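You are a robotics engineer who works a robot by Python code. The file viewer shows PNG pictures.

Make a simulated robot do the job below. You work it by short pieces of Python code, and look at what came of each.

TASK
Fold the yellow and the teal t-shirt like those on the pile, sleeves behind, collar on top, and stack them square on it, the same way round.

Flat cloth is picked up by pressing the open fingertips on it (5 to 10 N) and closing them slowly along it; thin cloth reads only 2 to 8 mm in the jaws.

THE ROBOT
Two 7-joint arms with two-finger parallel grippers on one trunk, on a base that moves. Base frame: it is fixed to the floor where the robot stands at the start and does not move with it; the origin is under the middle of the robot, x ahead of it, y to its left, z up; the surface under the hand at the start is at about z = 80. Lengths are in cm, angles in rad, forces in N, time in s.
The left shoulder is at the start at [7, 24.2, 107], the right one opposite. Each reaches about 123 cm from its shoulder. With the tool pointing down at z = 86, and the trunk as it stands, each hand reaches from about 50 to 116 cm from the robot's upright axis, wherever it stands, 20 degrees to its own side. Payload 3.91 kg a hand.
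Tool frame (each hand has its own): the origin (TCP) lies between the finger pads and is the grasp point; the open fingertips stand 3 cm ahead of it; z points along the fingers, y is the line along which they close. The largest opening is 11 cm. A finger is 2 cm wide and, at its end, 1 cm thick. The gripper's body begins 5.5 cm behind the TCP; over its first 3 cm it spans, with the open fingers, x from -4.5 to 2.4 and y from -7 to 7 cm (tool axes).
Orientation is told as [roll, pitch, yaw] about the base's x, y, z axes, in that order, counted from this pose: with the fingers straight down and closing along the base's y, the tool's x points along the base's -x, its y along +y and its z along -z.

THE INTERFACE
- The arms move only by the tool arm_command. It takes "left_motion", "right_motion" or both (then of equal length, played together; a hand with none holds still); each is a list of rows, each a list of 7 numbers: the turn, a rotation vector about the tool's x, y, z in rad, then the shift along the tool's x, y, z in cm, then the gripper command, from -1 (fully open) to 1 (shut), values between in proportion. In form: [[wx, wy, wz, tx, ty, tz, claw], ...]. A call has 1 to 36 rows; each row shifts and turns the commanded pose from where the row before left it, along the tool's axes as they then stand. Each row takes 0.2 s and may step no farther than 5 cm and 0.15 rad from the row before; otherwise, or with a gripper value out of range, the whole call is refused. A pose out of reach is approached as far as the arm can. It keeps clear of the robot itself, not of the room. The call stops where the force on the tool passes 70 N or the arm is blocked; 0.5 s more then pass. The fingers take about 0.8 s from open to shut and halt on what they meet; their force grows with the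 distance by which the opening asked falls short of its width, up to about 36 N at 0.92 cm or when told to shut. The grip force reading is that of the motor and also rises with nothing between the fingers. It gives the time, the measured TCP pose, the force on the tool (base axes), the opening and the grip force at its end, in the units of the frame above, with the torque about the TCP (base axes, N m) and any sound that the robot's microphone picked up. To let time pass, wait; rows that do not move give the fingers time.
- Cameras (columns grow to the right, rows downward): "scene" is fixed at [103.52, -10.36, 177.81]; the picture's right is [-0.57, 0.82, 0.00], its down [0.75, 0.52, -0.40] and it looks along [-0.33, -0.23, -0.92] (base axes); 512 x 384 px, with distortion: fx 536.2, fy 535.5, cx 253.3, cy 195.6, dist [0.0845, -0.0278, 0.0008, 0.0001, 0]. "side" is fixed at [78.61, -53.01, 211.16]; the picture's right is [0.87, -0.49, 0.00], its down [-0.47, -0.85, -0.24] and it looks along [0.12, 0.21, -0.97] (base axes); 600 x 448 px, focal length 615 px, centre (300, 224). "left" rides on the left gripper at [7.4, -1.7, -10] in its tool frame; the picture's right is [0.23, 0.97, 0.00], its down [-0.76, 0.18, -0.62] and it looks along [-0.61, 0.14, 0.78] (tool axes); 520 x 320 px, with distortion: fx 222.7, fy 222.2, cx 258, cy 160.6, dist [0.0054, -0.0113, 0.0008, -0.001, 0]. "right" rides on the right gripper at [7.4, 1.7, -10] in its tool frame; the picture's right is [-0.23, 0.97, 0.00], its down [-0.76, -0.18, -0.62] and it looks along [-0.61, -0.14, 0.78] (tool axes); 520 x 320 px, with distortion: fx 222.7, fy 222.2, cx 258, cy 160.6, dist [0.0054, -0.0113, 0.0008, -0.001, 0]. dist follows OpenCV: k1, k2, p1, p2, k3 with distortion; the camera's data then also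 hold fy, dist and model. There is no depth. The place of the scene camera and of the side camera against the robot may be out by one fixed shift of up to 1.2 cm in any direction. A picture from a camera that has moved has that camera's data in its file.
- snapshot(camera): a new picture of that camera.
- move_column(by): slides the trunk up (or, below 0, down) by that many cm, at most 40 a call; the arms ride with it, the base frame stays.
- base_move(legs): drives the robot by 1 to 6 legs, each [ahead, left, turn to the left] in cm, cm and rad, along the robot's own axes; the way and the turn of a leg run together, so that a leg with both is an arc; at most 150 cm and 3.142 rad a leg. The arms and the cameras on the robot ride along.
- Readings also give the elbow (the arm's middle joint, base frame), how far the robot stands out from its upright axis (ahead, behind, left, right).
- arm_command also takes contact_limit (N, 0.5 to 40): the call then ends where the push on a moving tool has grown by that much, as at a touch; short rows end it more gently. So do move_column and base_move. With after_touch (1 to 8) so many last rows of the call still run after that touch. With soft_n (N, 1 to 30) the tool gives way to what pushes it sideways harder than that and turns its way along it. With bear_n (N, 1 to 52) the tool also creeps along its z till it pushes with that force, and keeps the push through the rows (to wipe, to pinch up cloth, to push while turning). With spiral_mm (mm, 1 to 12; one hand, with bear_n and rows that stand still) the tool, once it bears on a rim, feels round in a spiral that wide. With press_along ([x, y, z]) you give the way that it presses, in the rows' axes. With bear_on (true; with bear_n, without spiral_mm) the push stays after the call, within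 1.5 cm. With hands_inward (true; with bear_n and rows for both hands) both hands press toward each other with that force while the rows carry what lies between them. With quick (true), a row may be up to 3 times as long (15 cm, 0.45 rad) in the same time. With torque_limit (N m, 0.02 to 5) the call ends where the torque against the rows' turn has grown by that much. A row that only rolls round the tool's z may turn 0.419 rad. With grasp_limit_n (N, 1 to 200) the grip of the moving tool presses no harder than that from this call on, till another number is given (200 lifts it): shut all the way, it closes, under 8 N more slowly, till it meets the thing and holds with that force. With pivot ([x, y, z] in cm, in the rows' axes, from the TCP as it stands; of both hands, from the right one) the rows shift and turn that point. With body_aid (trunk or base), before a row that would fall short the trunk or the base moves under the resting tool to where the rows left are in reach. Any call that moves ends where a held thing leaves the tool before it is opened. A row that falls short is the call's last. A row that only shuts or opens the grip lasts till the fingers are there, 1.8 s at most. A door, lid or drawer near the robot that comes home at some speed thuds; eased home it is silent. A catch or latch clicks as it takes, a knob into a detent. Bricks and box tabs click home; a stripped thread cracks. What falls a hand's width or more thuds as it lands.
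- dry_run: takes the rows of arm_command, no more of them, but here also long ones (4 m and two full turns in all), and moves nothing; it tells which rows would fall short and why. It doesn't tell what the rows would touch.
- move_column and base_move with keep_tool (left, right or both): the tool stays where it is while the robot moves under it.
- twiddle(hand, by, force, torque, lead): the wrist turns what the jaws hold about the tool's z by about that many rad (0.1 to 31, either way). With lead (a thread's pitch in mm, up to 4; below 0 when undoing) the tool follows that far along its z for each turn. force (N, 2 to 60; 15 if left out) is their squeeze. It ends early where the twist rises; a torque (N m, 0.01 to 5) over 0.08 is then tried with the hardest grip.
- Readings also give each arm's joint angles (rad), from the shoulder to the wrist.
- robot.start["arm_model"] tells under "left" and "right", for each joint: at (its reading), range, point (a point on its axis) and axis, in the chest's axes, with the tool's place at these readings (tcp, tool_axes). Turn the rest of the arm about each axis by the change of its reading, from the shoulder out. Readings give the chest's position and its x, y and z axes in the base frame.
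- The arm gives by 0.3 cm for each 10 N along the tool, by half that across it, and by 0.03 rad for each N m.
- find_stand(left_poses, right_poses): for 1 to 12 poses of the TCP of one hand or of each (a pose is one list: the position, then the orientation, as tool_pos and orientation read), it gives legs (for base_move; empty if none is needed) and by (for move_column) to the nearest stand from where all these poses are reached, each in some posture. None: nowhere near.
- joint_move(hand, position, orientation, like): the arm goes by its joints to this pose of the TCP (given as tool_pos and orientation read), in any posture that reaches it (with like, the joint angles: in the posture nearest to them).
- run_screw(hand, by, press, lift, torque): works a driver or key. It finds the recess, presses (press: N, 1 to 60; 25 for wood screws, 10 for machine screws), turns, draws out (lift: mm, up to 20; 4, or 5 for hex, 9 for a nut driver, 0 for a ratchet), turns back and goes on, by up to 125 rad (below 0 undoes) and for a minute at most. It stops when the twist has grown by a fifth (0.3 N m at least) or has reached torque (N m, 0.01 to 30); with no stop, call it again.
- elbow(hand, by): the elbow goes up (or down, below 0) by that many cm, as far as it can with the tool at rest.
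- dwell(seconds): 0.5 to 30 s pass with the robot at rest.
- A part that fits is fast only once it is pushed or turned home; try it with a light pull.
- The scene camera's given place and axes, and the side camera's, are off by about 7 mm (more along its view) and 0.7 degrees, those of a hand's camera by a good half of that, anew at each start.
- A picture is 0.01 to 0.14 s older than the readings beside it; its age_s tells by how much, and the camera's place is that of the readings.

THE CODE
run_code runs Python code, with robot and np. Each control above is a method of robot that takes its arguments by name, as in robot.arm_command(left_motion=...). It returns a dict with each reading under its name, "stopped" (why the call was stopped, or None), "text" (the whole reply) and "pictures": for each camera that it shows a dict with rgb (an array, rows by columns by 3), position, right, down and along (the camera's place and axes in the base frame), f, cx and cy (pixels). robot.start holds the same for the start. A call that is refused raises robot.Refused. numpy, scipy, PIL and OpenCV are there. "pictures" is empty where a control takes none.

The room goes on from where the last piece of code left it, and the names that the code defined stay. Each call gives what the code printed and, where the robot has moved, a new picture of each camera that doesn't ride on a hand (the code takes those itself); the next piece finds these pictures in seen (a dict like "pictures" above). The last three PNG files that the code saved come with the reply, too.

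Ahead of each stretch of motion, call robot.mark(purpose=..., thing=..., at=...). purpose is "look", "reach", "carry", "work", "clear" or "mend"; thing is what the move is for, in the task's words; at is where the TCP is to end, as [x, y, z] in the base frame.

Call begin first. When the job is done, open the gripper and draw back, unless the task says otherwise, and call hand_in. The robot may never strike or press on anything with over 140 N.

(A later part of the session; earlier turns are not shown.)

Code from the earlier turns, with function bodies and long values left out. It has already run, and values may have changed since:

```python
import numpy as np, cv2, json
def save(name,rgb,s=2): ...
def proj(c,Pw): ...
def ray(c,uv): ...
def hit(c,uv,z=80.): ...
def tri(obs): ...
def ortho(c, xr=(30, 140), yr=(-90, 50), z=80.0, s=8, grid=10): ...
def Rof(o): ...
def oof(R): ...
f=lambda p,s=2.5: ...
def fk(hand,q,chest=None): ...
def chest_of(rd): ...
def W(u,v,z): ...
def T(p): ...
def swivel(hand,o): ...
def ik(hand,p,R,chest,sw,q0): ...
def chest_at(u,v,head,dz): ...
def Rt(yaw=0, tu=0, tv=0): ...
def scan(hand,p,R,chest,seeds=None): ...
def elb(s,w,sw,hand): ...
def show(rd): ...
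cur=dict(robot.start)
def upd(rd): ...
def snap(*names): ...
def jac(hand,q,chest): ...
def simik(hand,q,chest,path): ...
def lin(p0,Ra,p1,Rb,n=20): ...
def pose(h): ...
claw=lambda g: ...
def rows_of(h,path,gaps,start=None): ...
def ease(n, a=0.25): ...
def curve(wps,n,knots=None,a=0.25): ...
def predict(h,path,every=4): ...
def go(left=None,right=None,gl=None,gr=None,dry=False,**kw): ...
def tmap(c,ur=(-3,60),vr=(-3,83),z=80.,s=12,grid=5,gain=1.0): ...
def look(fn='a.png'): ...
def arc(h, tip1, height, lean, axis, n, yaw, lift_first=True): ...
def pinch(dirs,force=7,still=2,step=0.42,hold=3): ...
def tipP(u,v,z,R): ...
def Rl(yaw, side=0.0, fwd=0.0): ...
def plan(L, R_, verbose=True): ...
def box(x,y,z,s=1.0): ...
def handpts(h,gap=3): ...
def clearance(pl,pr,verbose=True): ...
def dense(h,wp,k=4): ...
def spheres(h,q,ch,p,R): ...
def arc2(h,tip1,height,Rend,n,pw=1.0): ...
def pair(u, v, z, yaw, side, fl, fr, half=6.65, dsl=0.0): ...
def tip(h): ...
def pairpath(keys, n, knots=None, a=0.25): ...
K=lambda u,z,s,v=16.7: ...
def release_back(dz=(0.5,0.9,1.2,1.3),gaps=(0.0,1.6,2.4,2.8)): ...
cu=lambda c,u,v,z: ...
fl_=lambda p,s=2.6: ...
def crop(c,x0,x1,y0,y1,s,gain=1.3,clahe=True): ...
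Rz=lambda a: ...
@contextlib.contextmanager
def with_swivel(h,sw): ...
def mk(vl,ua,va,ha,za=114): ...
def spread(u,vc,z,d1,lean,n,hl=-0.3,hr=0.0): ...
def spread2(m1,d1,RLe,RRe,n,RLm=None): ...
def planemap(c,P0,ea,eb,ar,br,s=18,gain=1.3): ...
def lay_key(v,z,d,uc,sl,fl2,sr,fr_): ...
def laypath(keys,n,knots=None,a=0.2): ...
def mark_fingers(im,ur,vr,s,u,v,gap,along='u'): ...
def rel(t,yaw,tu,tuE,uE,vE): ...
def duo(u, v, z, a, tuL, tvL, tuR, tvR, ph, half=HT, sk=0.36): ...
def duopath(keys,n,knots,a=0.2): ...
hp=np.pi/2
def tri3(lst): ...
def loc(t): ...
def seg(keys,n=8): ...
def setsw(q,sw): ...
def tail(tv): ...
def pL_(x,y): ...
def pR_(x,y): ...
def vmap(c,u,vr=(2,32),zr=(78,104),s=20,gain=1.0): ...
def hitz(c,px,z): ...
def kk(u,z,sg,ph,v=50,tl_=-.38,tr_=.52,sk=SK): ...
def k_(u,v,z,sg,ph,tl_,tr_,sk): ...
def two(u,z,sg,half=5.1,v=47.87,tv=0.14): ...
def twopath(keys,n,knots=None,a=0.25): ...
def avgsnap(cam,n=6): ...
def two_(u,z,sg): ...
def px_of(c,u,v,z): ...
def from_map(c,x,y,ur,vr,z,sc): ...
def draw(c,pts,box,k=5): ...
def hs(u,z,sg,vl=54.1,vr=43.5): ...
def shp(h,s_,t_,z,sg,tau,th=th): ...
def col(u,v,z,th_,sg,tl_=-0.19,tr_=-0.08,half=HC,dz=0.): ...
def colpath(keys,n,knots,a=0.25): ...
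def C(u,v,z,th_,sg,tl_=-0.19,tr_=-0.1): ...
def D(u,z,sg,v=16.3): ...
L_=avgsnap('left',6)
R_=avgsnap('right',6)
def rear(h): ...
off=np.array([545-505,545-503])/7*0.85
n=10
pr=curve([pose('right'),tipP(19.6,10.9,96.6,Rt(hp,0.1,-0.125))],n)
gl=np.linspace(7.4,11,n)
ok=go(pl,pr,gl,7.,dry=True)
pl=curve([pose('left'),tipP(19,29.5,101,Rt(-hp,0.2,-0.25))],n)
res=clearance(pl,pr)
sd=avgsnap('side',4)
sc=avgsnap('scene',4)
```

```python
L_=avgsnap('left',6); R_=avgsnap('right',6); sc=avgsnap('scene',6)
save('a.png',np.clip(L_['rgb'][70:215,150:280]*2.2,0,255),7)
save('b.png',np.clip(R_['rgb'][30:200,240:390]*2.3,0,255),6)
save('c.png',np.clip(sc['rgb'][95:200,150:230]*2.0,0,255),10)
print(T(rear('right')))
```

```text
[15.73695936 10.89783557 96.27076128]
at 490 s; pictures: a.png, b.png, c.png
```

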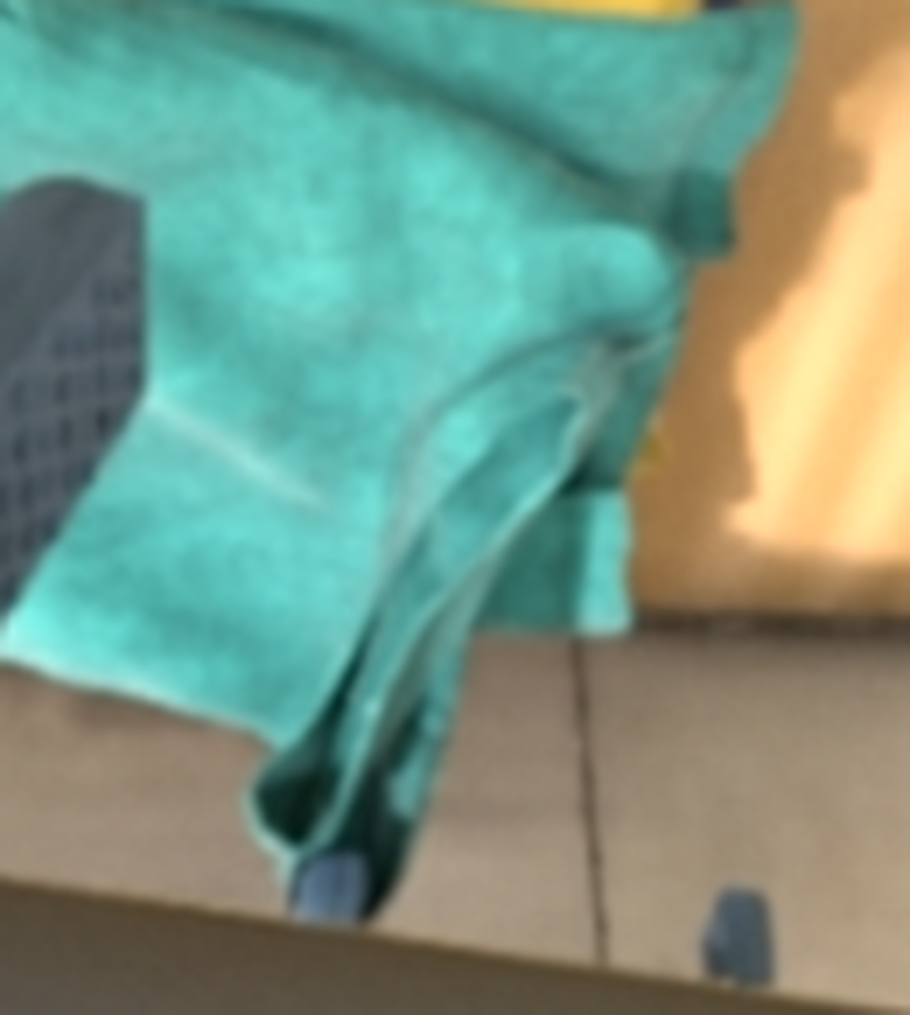

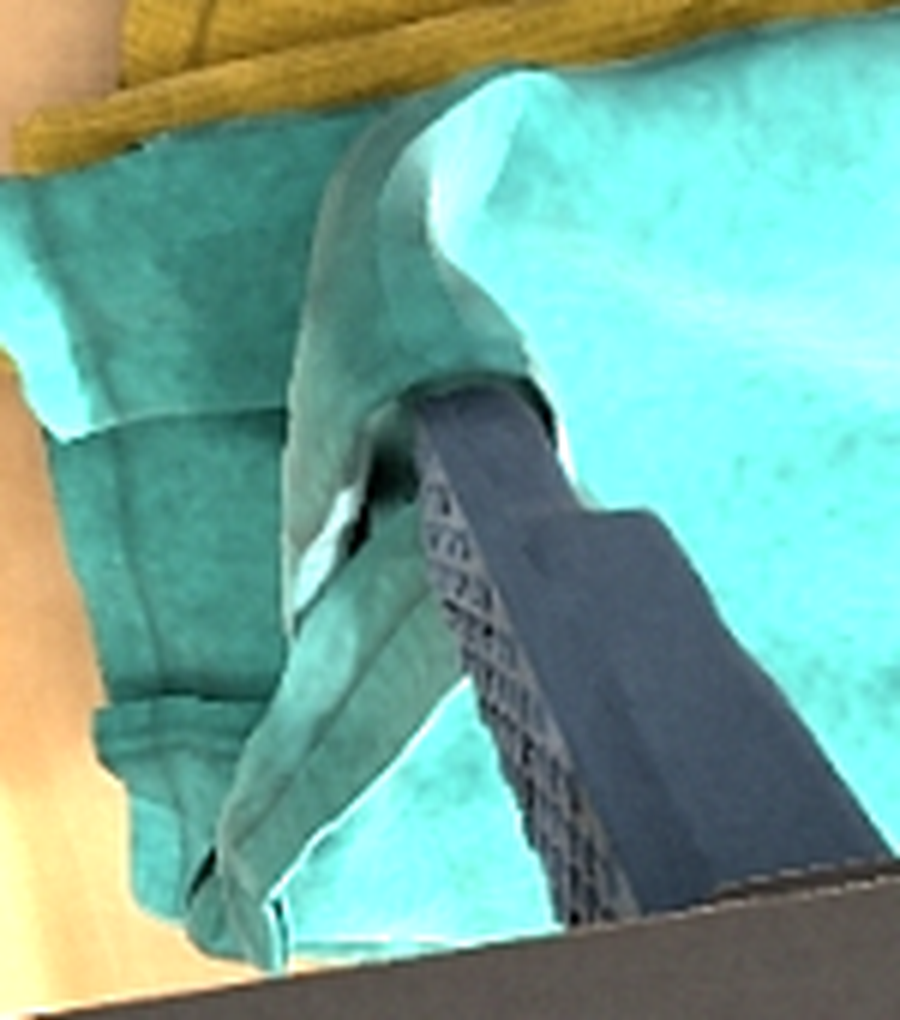

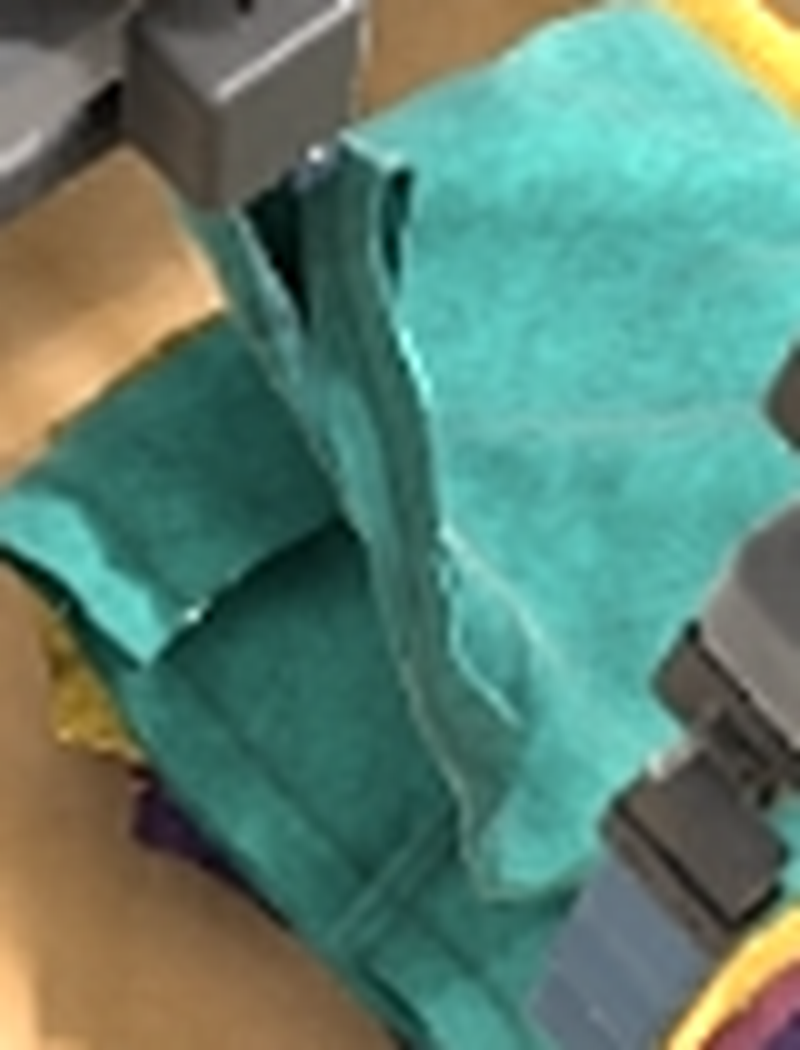

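```python
sd=avgsnap('side',6)
def SC(x,y): return (sc,np.array([150+x/10,95+y/10])-off)
def LL(x,y): return (L_,(150+x/7,70+y/7))
def RR(x,y): return (R_,(240+x/6,30+y/6))
print('left shoulder',tri3([SC(490,885),LL(665,255)]), tri3([RR(195,925),LL(665,255)]))
print('left collar tip',tri3([SC(515,720),LL(578,398)]), tri3([RR(275,900),LL(578,398)]))
print('right collar tip',tri3([SC(405,170),LL(255,800)]))
print('hem L corner',tri3([LL(795,10),RR(100,915)]))
print('hem R corner',tri3([SC(0,510),LL(630,632)]), tri3([(R_,(233,62)),LL(630,632)]))
print('fold L', hitz(L_,(108,53),88.3),'fold R',hitz(R_,(437,24),88.5), 'yellow R',hitz(R_,(452,15),86.5),'yellow L',hitz(L_,(85,47),86.5))
save('a.png',tmap(sc,(-3,30),(0,33),z=88,s=28,gain=1.7),1)
save('b.png',tmap(R_,(-3,30),(0,33),z=88,s=28,gain=1.9),1)
save('c.png',tmap(L_,(-3,30),(0,33),z=88,s=28,gain=1.9),1)
```

```text
left shoulder (array([20.97684095, 20.79963266, 88.79736658]), [0.26, 0.26]) (array([21.13955618, 21.40094965, 89.22005879]), [0.16, 0.16])
left collar tip (array([19.23800519, 19.96292285, 91.84274668]), [0.27, 0.27]) (array([19.44221611, 19.57872651, 91.17134284]), [0.1, 0.1])
right collar tip (array([13.98920961, 11.74575197, 95.19978619]), [0.17, 0.17])
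hem L corner (array([23.92618301, 23.97103092, 84.99184899]), [0.52, 0.52])
hem R corner (array([22.39813874,  8.6276774 , 88.77385087]), [0.45, 0.45]) (array([22.8110134 ,  7.56097562, 87.56566422]), [0.24, 0.24])
fold L [ 6.54104879 25.47464986 88.3       ] fold R [ 5.70879712  8.11337158 88.5       ] yellow R [ 3.64482728  7.92874895 86.5       ] yellow L [ 3.88051861 24.65916723 86.5       ]
at 490 s; pictures: a.png, b.png, c.png
```

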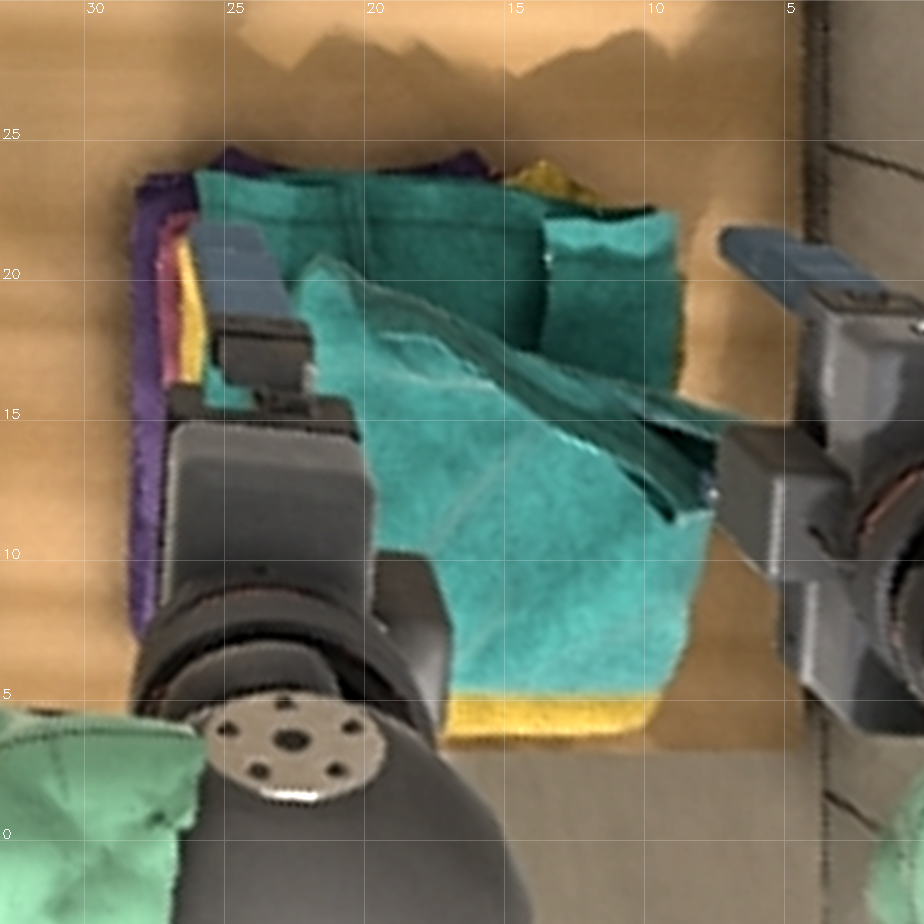

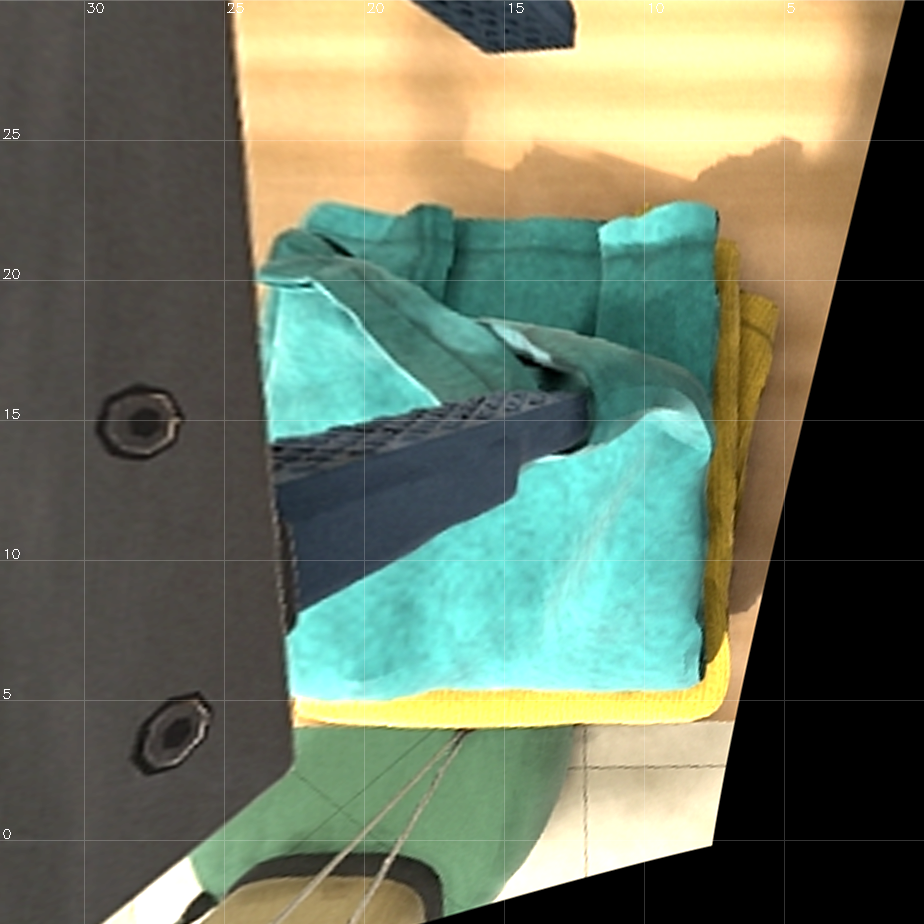

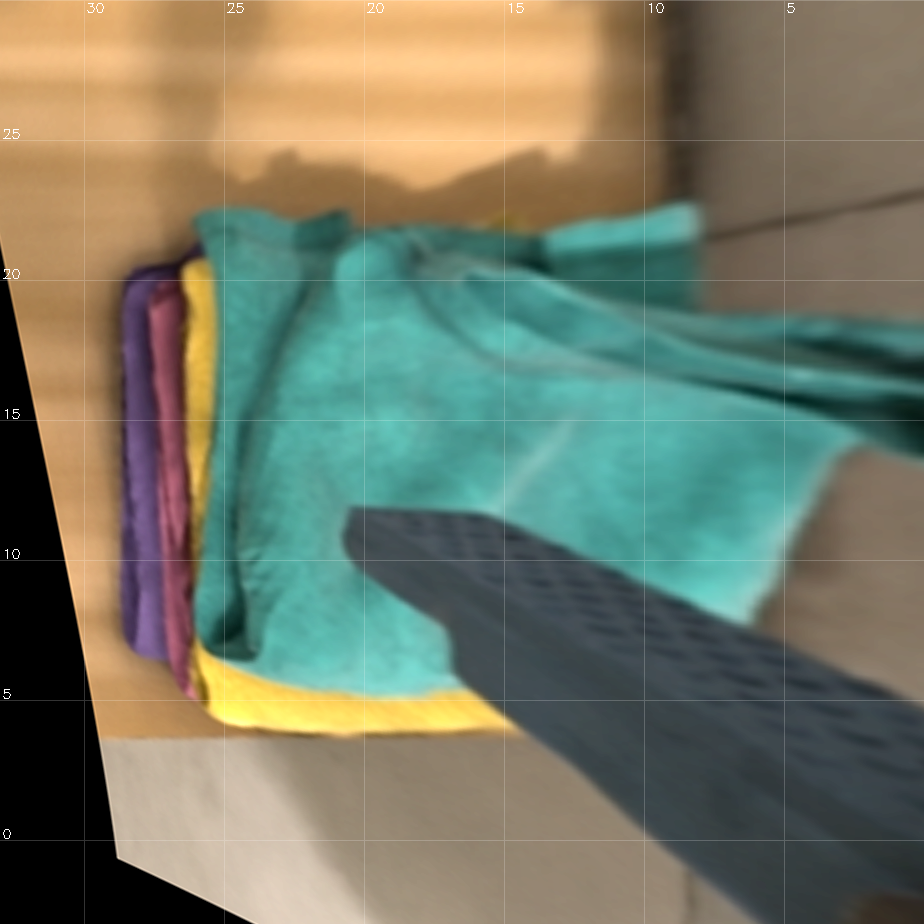

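```python
pr=curve([pose('right'),tipP(20.3,12.8,99.2,Rt(hp,0.13,-0.125))],6)
res=clearance(None,pr); ok=go(None,pr,None,7.,dry=True)
if ok and res[:,0].min()>2.8 and res[:,1].min()>2.2:
    robot.mark(purpose='clear',thing='teal t-shirt',at=[float(x) for x in pr[-1][0]])
    rd=go(None,pr,None,7.); print(tip('right'))
s=look('a.png')
sd=avgsnap('side',4); save('c.png',tmap(sd,(-8,35),(-3,40),z=88,s=20,gain=1.2),1)
sc=avgsnap('scene',4); save('b.png',np.clip(sc['rgb'][70:230,110:290]*1.6,0,255),5)
```

```text
clear: arms 8.4 (row 5), right wall 3.4 (row 0), back wall 31.3, above table 14.3
right rows 6 max step 0.64 0.006
right elbow end [-29.  13. 101.] min v 12.4 min z 100.5 q end [ 0.12  0.59  0.13  1.93  0.49 -1.94 -1.53] margin [1.25 0.99 2.42 0.58 2.37 0.06 1.46] err 0.0
every row is in reach
t 491.6 stopped None
  left uvz [ 18.38  30.27 103.78] ori [0.201, -0.246, -1.773] F [-0.9, -1.1, -1.0] gap 10.96 gF 0.0 elbow [  3.  83. 111.] q [ 0.86 -0.1  -1.26  1.54  0.66 -1.57 -0.18]
  right uvz [ 19.88  13.14 102.12] ori [-0.126, 0.126, 1.382] F [-0.2, 0.2, -0.1] gap 6.97 gF 0.1 elbow [-30.   7. 106.] q [ 0.1   0.74  0.03  1.94  0.63 -1.85 -1.38]
[20.25220434 12.76383971 99.16737649]
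at 492 s; pictures: scene, side, a.png, c.png, b.png
```

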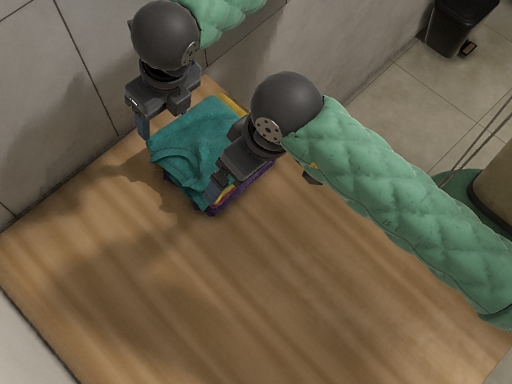

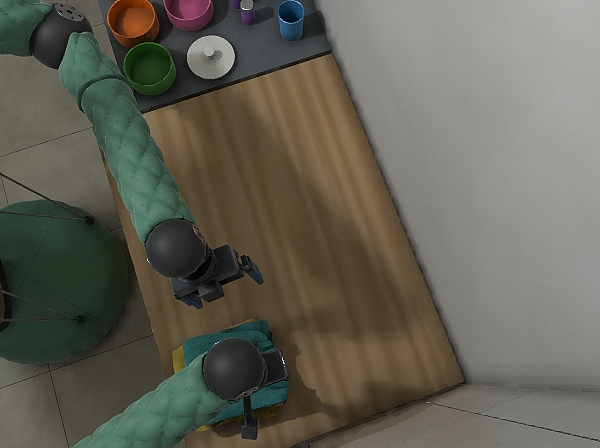

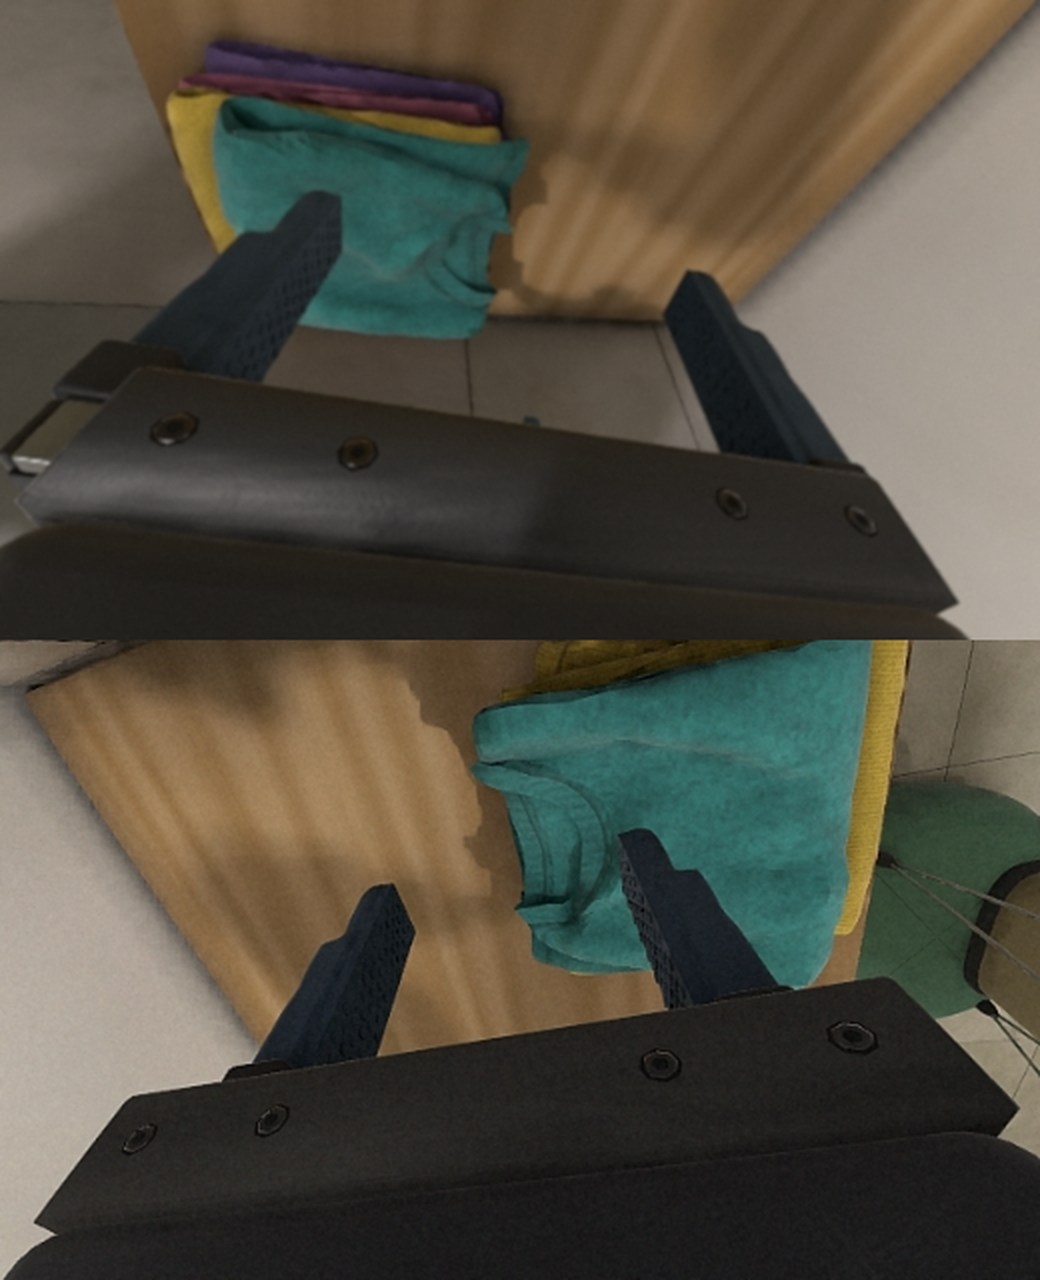

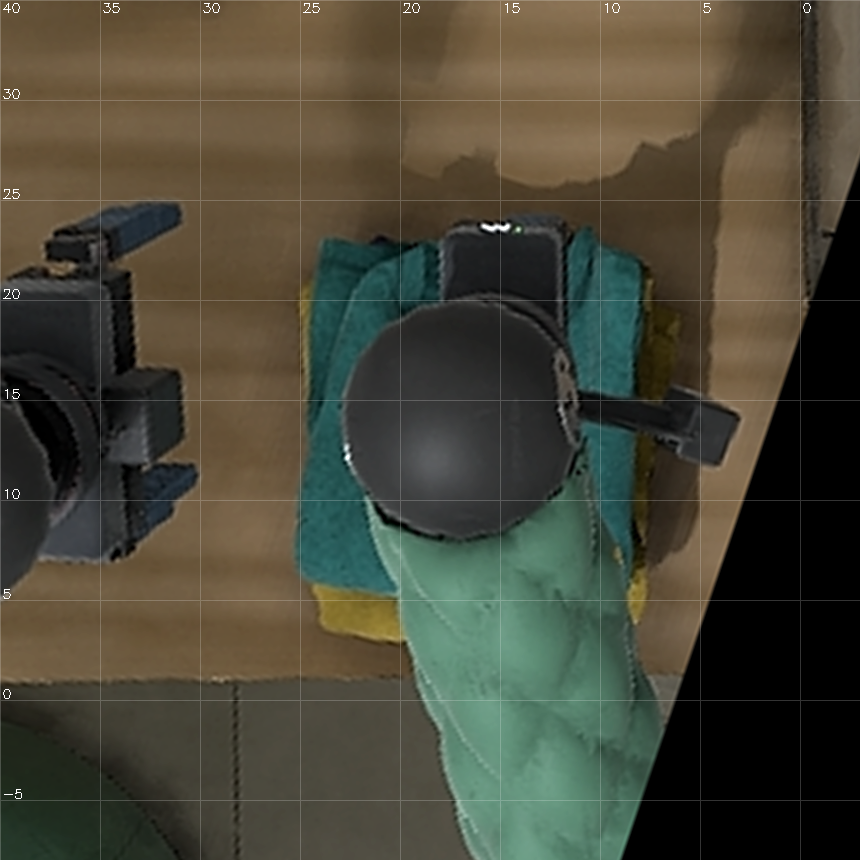

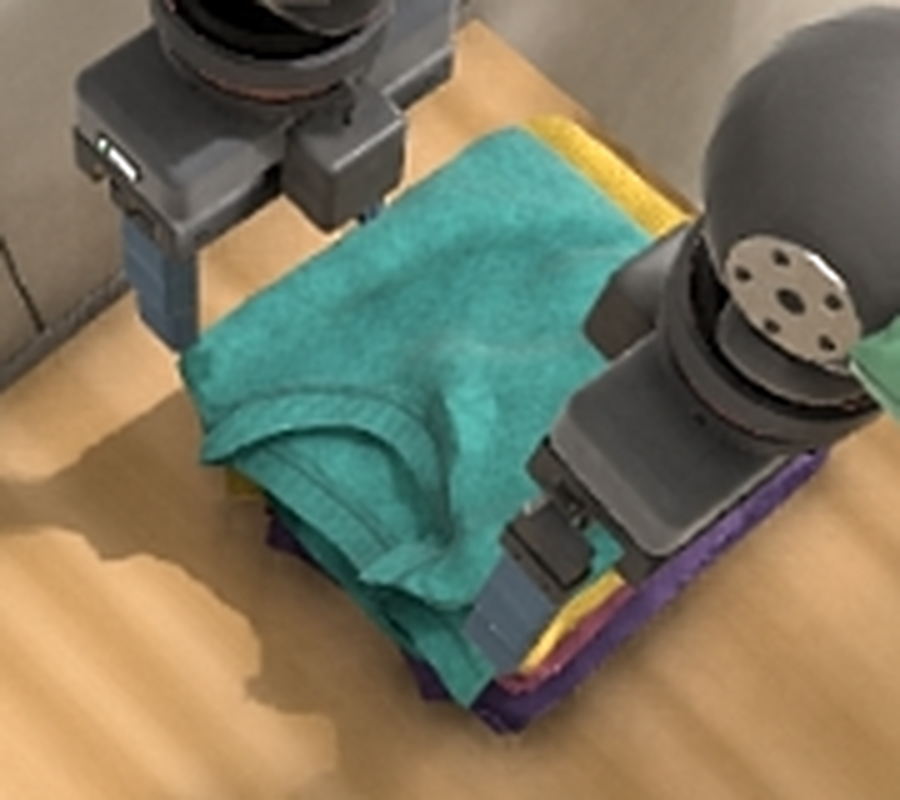

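```python
L_=avgsnap('left',6); R_=avgsnap('right',6); sc=avgsnap('scene',6); sd=avgsnap('side',6)
save('a.png',np.clip(L_['rgb'][10:180,70:280]*2.1,0,255),5)
save('b.png',np.clip(R_['rgb'][0:185,225:465]*2.1,0,255),4.5)
save('c.png',np.clip(sc['rgb'][85:225,135:285]*1.9,0,255),7)
print(clearance([pose('left')],[pose('right')]).round(1), T(np.array(cur['right_elbow'])))
```

```text
clear: arms 8.5 (row 0), right wall 1.8 (row 0), back wall 31.3, above table 19.0
[[ 8.5  1.8 31.3 19. ]] [-29.9822618    7.24941219 105.5       ]
at 492 s; pictures: a.png, b.png, c.png
```

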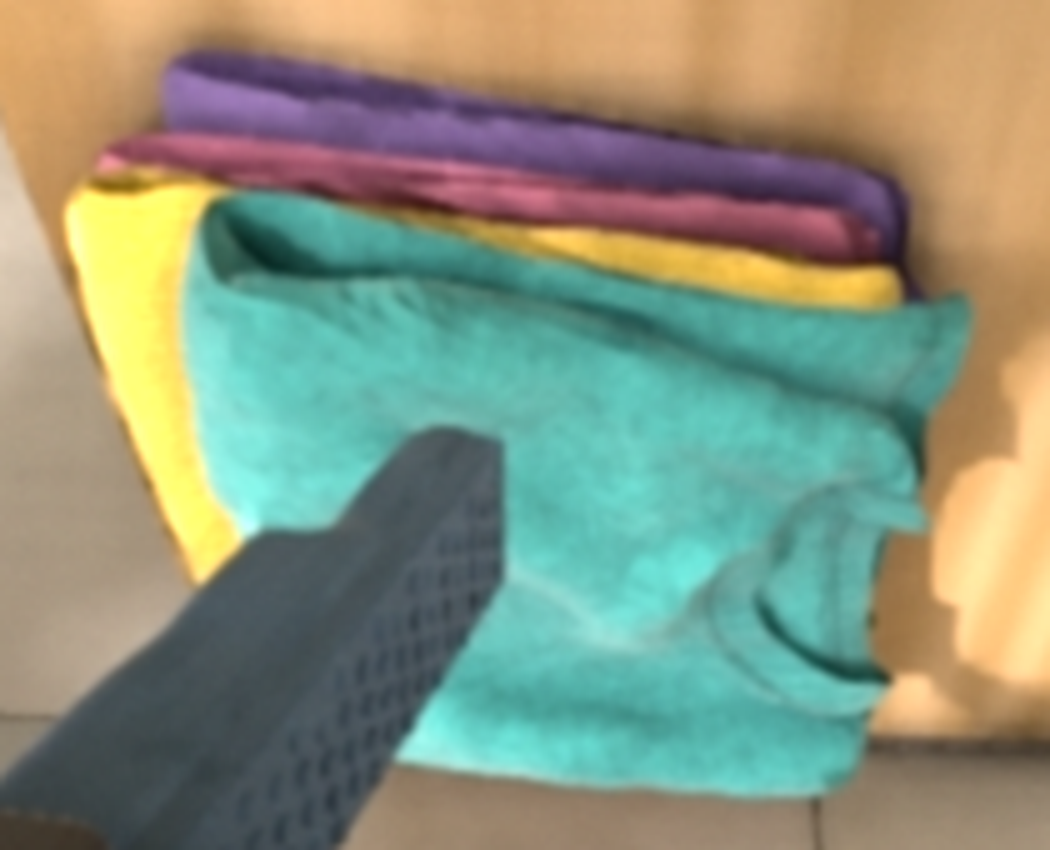

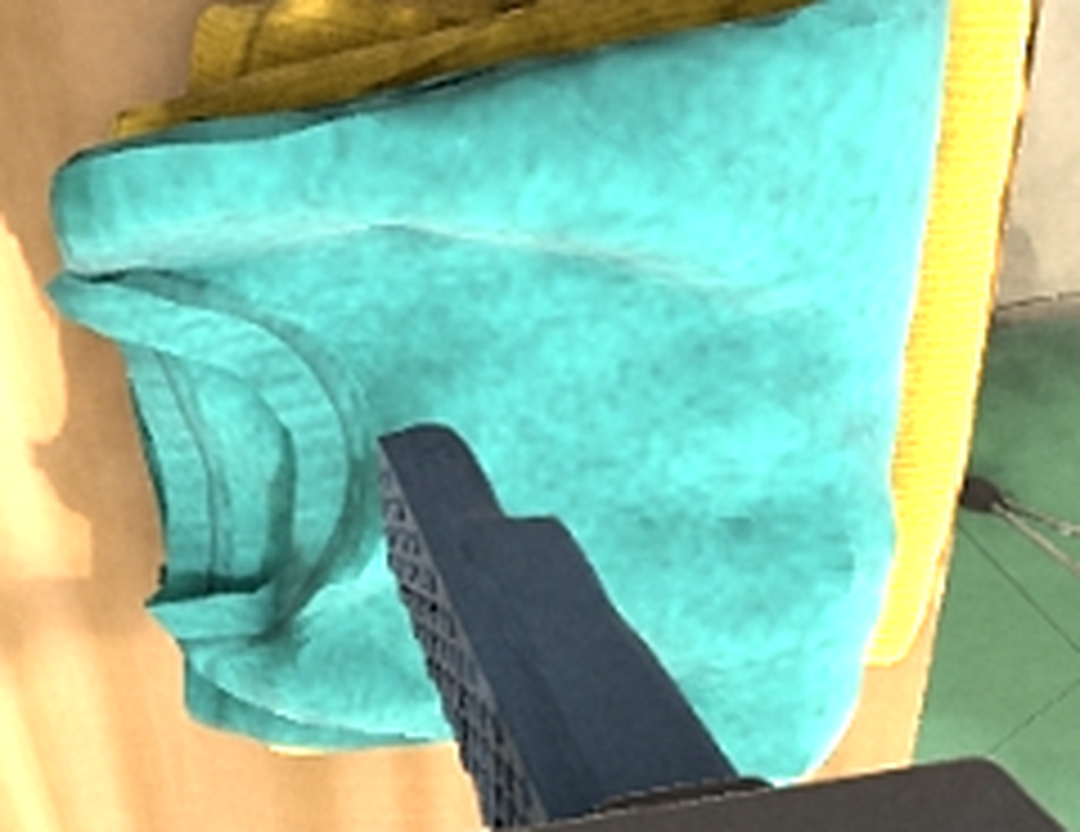

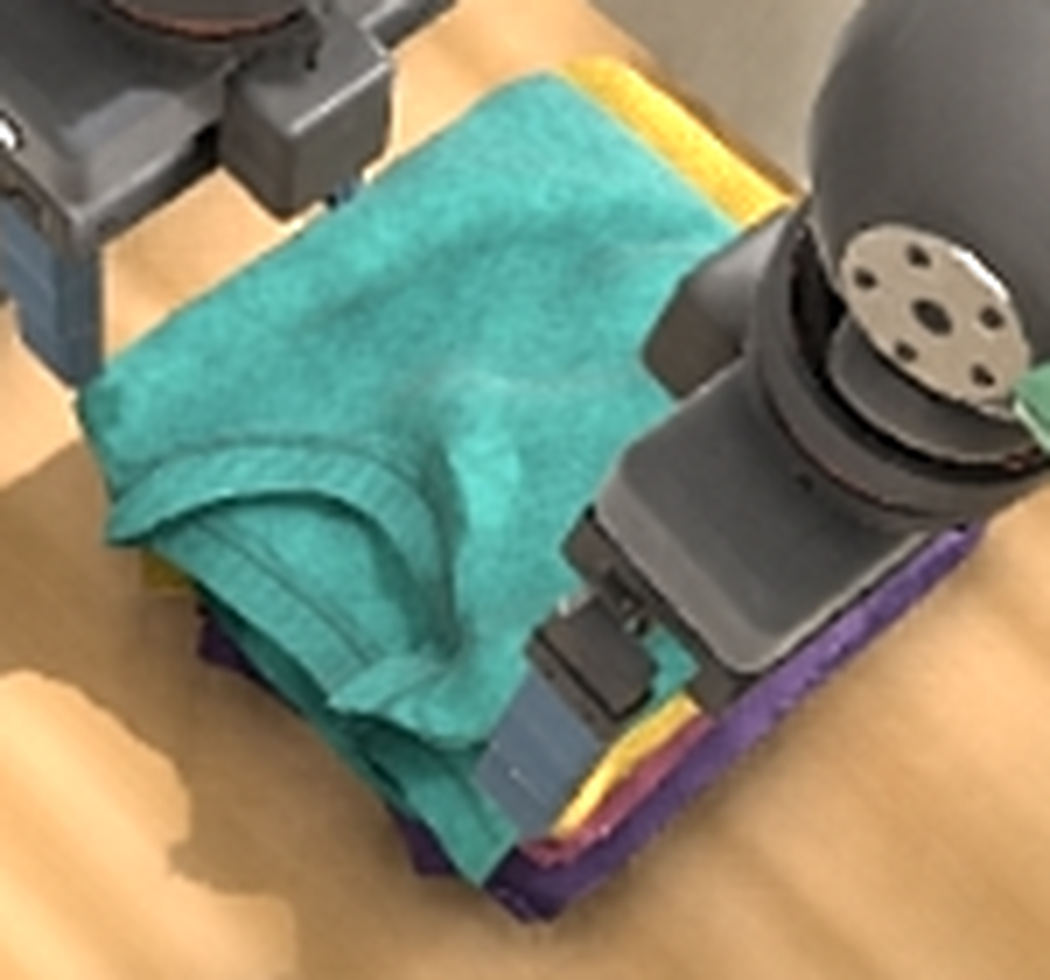

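```python
def SC(x,y): return (sc,np.array([135+x/7,85+y/7])-off)
def LL(x,y): return (L_,(70+x/5,10+y/5))
def RR(x,y): return (R_,(225+x/4.5,y/4.5))
for nm,l in [('L collar tip',[SC(330,705),LL(922,525),RR(147,603)]),('R collar tip',[SC(105,540),LL(890,682),RR(48,290)]),('R shoulder',[SC(78,405),LL(852,780),RR(55,175)]),('L shoulder',[SC(455,742),LL(900,425),RR(225,700)]),('chest bump',[SC(470,400),LL(640,630)]),('collar front',[SC(400,450),LL(715,620),RR(352,440)]),('hem L',[SC(482,885),LL(968,298)]),('purple far L',[SC(540,920),LL(905,190)])]:
    p,e=tri3(l); print(nm,p.round(1),e)
print('purple near L',hitz(*LL(165,75),81).round(1),'far L',hitz(*LL(905,190),80.8).round(1),'pink near',hitz(*LL(98,160),83.3).round(1),'pink far',hitz(*LL(875,235),83).round(1),'yellow near',hitz(*LL(66,205),86.3).round(1),'far',hitz(*LL(898,275),85).round(1),'teal near',hitz(*LL(200,225),88.3).round(1))
save('a.png',tmap(R_,(-3,30),(0,33),z=89.3,s=28,gain=1.9),1)
save('b.png',tmap(sc,(-3,30),(0,33),z=89.3,s=28,gain=1.7),1)
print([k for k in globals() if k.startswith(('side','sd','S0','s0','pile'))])
c0=robot.start['pictures']['side']; save('c.png',tmap(c0,(-3,30),(0,33),z=83.5,s=28,gain=1.7),1)
```

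```text
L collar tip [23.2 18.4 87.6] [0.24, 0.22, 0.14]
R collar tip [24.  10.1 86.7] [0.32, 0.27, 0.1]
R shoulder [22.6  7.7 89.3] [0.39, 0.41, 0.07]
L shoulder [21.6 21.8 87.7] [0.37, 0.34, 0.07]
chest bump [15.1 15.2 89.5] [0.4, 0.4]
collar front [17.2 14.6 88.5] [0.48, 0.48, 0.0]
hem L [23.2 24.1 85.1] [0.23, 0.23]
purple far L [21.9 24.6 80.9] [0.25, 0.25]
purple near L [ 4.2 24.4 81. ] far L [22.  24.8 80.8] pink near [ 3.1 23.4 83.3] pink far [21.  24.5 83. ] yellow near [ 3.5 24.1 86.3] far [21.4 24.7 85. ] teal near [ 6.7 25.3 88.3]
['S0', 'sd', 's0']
at 492 s; pictures: a.png, b.png, c.png
```

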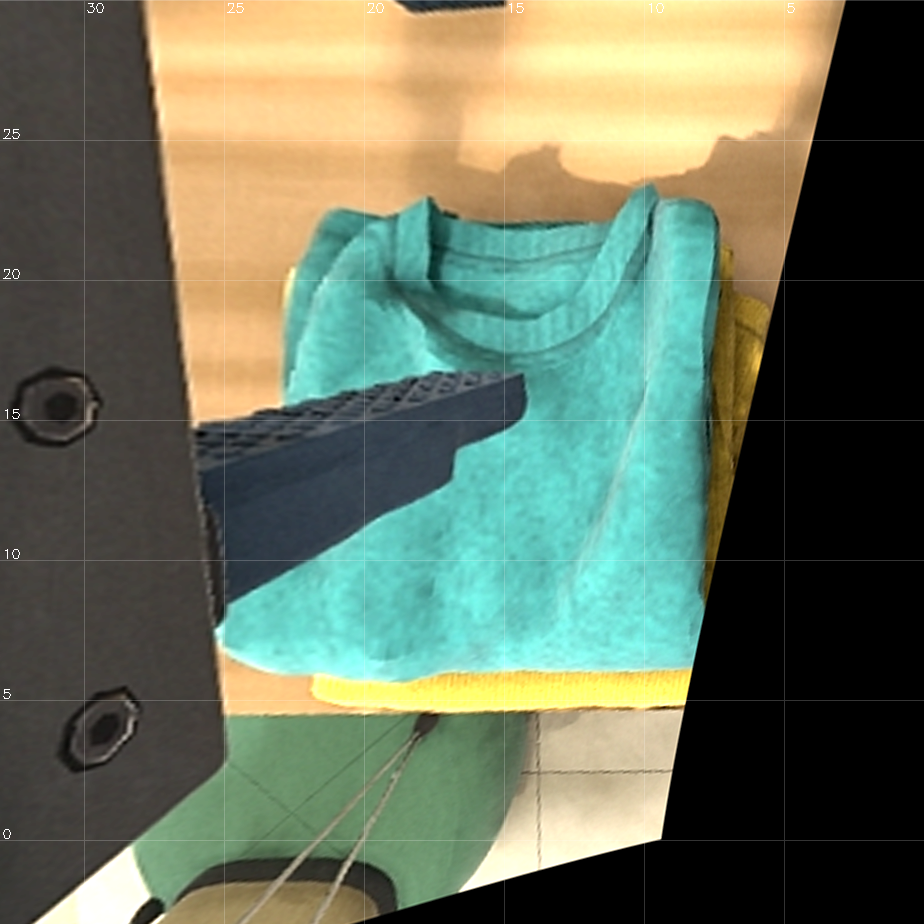

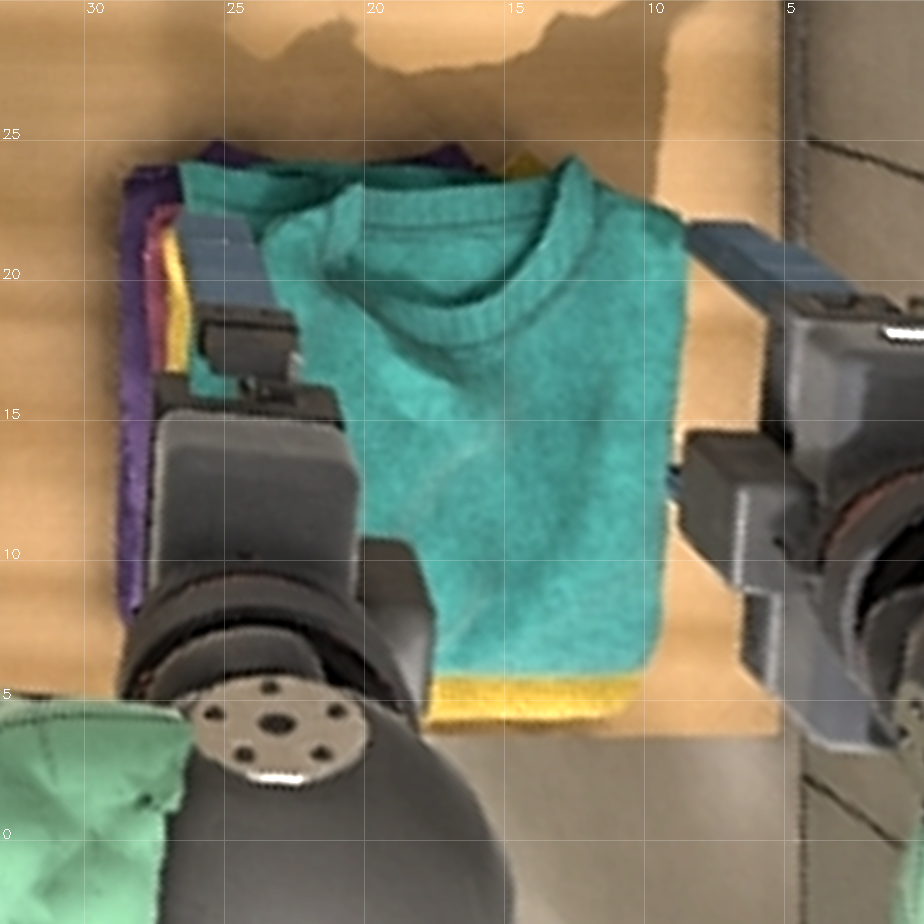

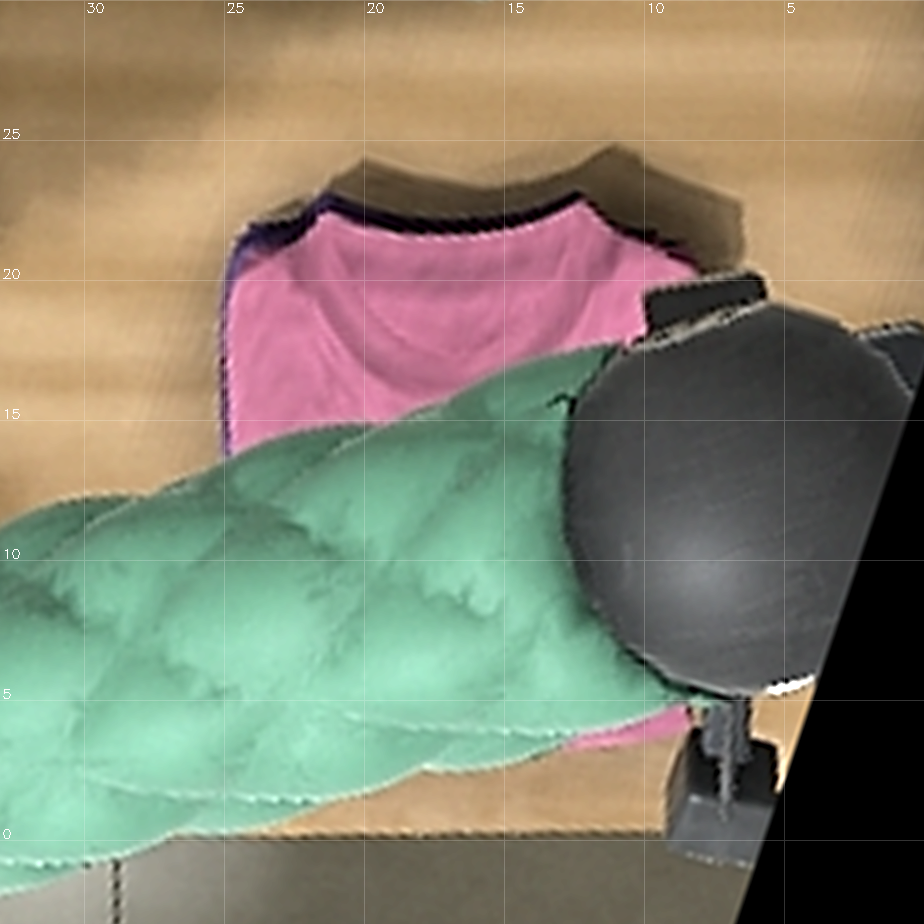

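```python
n=16
for tgt in [(36,15,102,0.4,-0.125),(36,17,101,0.35,-0.1),(38,16,100,0.35,-0.05)]:
    pr=curve([pose('right'),tipP(*tgt[:3],Rt(hp,*tgt[3:]))],n)
    RL=Rt(-hp,0.1,-0.3)
    pl=curve([pose('left'),tipP(18.2,26,96.5,Rt(-hp,0.14,-0.29)),tipP(17.6,20.3,91.0,RL)],n,knots=[0,0.55,1])
    print(tgt); res=clearance(pl,pr); print(res[:,:2].T.round(1)); predict('right',pr); predict('left',pl)
```

```text
(36, 15, 102, 0.4, -0.125)
clear: arms 1.9 (row 12), right wall 1.8 (row 0), back wall 17.1, above table 17.7
[[8.4 8.2 7.9 7.5 7.  6.4 5.8 5.2 4.5 3.8 3.  2.2 1.9 2.8 3.3 3.2]
 [1.8 2.  2.2 2.5 2.8 3.1 3.4 3.7 4.  4.4 4.7 5.1 5.4 5.7 5.9 6. ]]
right elbow end [-20.  11. 105.] min v 6.6 min z 104.8 q end [ 0.34  0.65 -0.09  1.75  0.51 -1.62 -1.42] margin [1.26 1.05 2.47 0.58 2.23 0.15 1.58] err 0.0
left elbow end [ -1.  74. 110.] min v 74.3 min z 109.6 q end [ 0.79 -0.26 -1.29  1.23  0.68 -1.37 -0.26] margin [1.94 0.14 1.28 0.97 2.18 0.44 2.74] err 0.0
(36, 17, 101, 0.35, -0.1)
clear: arms 0.8 (row 11), right wall 1.8 (row 0), back wall 17.1, above table 17.7
[[8.4 8.1 7.7 7.1 6.5 5.8 5.  4.2 3.5 2.5 1.6 0.8 1.6 2.4 1.9 1.7]
 [1.8 2.  2.3 2.7 3.  3.4 3.8 4.2 4.6 5.  5.4 5.9 6.3 6.7 6.9 7. ]]
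right elbow end [-19.  12. 105.] min v 6.6 min z 104.5 q end [ 0.36  0.62 -0.12  1.73  0.52 -1.66 -1.41] margin [1.26 1.03 2.45 0.58 2.23 0.15 1.59] err 0.0
left elbow end [ -1.  74. 110.] min v 74.3 min z 109.6 q end [ 0.79 -0.26 -1.29  1.23  0.68 -1.37 -0.26] margin [1.94 0.14 1.28 0.97 2.18 0.44 2.74] err 0.0
(38, 16, 100, 0.35, -0.05)
clear: arms 2.3 (row 11), right wall 1.8 (row 0), back wall 15.1, above table 17.7
[[8.4 8.2 7.9 7.4 6.8 6.3 5.6 4.9 4.2 3.3 2.4 2.3 3.  3.6 3.  2.8]
 [1.8 2.  2.4 2.8 3.2 3.6 4.  4.5 4.9 5.4 5.9 6.3 6.8 7.1 7.2 7.3]]
right elbow end [-17.  12. 105.] min v 6.6 min z 104.6 q end [ 0.39  0.61 -0.1   1.65  0.56 -1.63 -1.45] margin [1.26 1.01 2.46 0.58 2.23 0.15 1.55] err 0.0
left elbow end [ -1.  74. 110.] min v 74.3 min z 109.6 q end [ 0.79 -0.26 -1.29  1.23  0.68 -1.37 -0.26] margin [1.94 0.14 1.28 0.97 2.18 0.44 2.74] err 0.0
at 492 s; pictures: none, as the robot has not moved
```

```python
n=16
RRr=Rt(hp,0.22,-0.15)
pl=curve([pose('left'),tipP(20,46,104,Rt(-hp,0.25,-0.15))],n)
pr=curve([pose('right'),tipP(19.3,16.5,96.3,Rt(hp,0.2,-0.14)),tipP(17.6,20.0,91.0,RRr)],n,knots=[0,0.55,1])
res=clearance(pl,pr); print(res[:,:2].T.round(1)); predict('right',pr); predict('left',pl)
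print(go(pl,pr,11.,np.linspace(6.5,0,n),dry=True))
# where the fingertip lands, drawn in the pictures
out=[]
for c,box,s_ in((R_,(225,0,465,185),4),(L_,(70,10,280,180),4.5)):
    im=np.clip(c['rgb'][box[1]:box[3],box[0]:box[2]]*2.0,0,255).astype(np.uint8); im=cv2.resize(im,None,fx=s_,fy=s_,interpolation=cv2.INTER_CUBIC)
    for (u,v),colr in(((17.6,20.0),(255,0,0)),((17.6,22.7),(255,255,0))):
        P=np.array([W(u+a,v+b,88.7) for a,b in((-1,-1),(1,-1),(1,1),(-1,1))]); uv=((proj(c,P)[0]-box[:2]+0.5)*s_).astype(np.int32); cv2.polylines(im,[uv],True,colr,1)
    out.append(im)
save('a.png',out[0],1); save('b.png',out[1],1)
im=np.clip(sc['rgb'][85:225,135:285]*1.9,0,255).astype(np.uint8); im=cv2.resize(im,None,fx=7,fy=7,interpolation=cv2.INTER_CUBIC)
for (u,v),colr in(((17.6,20.0),(255,0,0)),((17.6,22.7),(255,255,0))):
    P=np.array([W(u+a,v+b,88.7) for a,b in((-1,-1),(1,-1),(1,1),(-1,1))]); uv=((proj(sc,P)[0]+off-[135,85]+0.5)*7).astype(np.int32); cv2.polylines(im,[uv],True,colr,1)
save('c.png',im,1)
```

```text
clear: arms 8.6 (row 0), right wall 1.8 (row 0), back wall 31.0, above table 15.2
[[ 8.6  9.   9.6 10.3 11.  11.4 11.8 12.2 12.6 13.  13.4 13.8 14.1 14.4
  14.7 14.8]
 [ 1.8  1.9  2.1  2.3  2.5  2.8  3.   3.3  3.6  3.9  4.2  4.5  4.9  5.2
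   5.4  5.5]]
right elbow end [-35.  10. 101.] min v 6.6 min z 101.4 q end [-0.03  0.65 -0.05  2.01  0.47 -1.69 -1.3 ] margin [1.12 1.05 2.51 0.51 2.23 0.15 1.63] err 0.0
left elbow end [  4.  96. 112.] min v 82.6 min z 111.1 q end [ 0.88  0.15 -1.22  1.83  0.7  -1.71 -0.19] margin [2.01 0.3  1.31 0.68 2.16 0.29 2.81] err 0.0
left rows 16 max step 1.26 0.008
left elbow end [  4.  96. 112.] min v 82.6 min z 111.1 q end [ 0.88  0.15 -1.22  1.83  0.7  -1.71 -0.19] margin [2.01 0.3  1.31 0.68 2.16 0.29 2.81] err 0.0
right rows 16 max step 1.19 0.011
right elbow end [-35.  10. 101.] min v 6.6 min z 101.4 q end [-0.03  0.65 -0.05  2.01  0.47 -1.69 -1.3 ] margin [1.12 1.05 2.51 0.51 2.23 0.15 1.63] err 0.0
every row is in reach
True
at 492 s; pictures: scene, side, a.png, b.png, c.png
```

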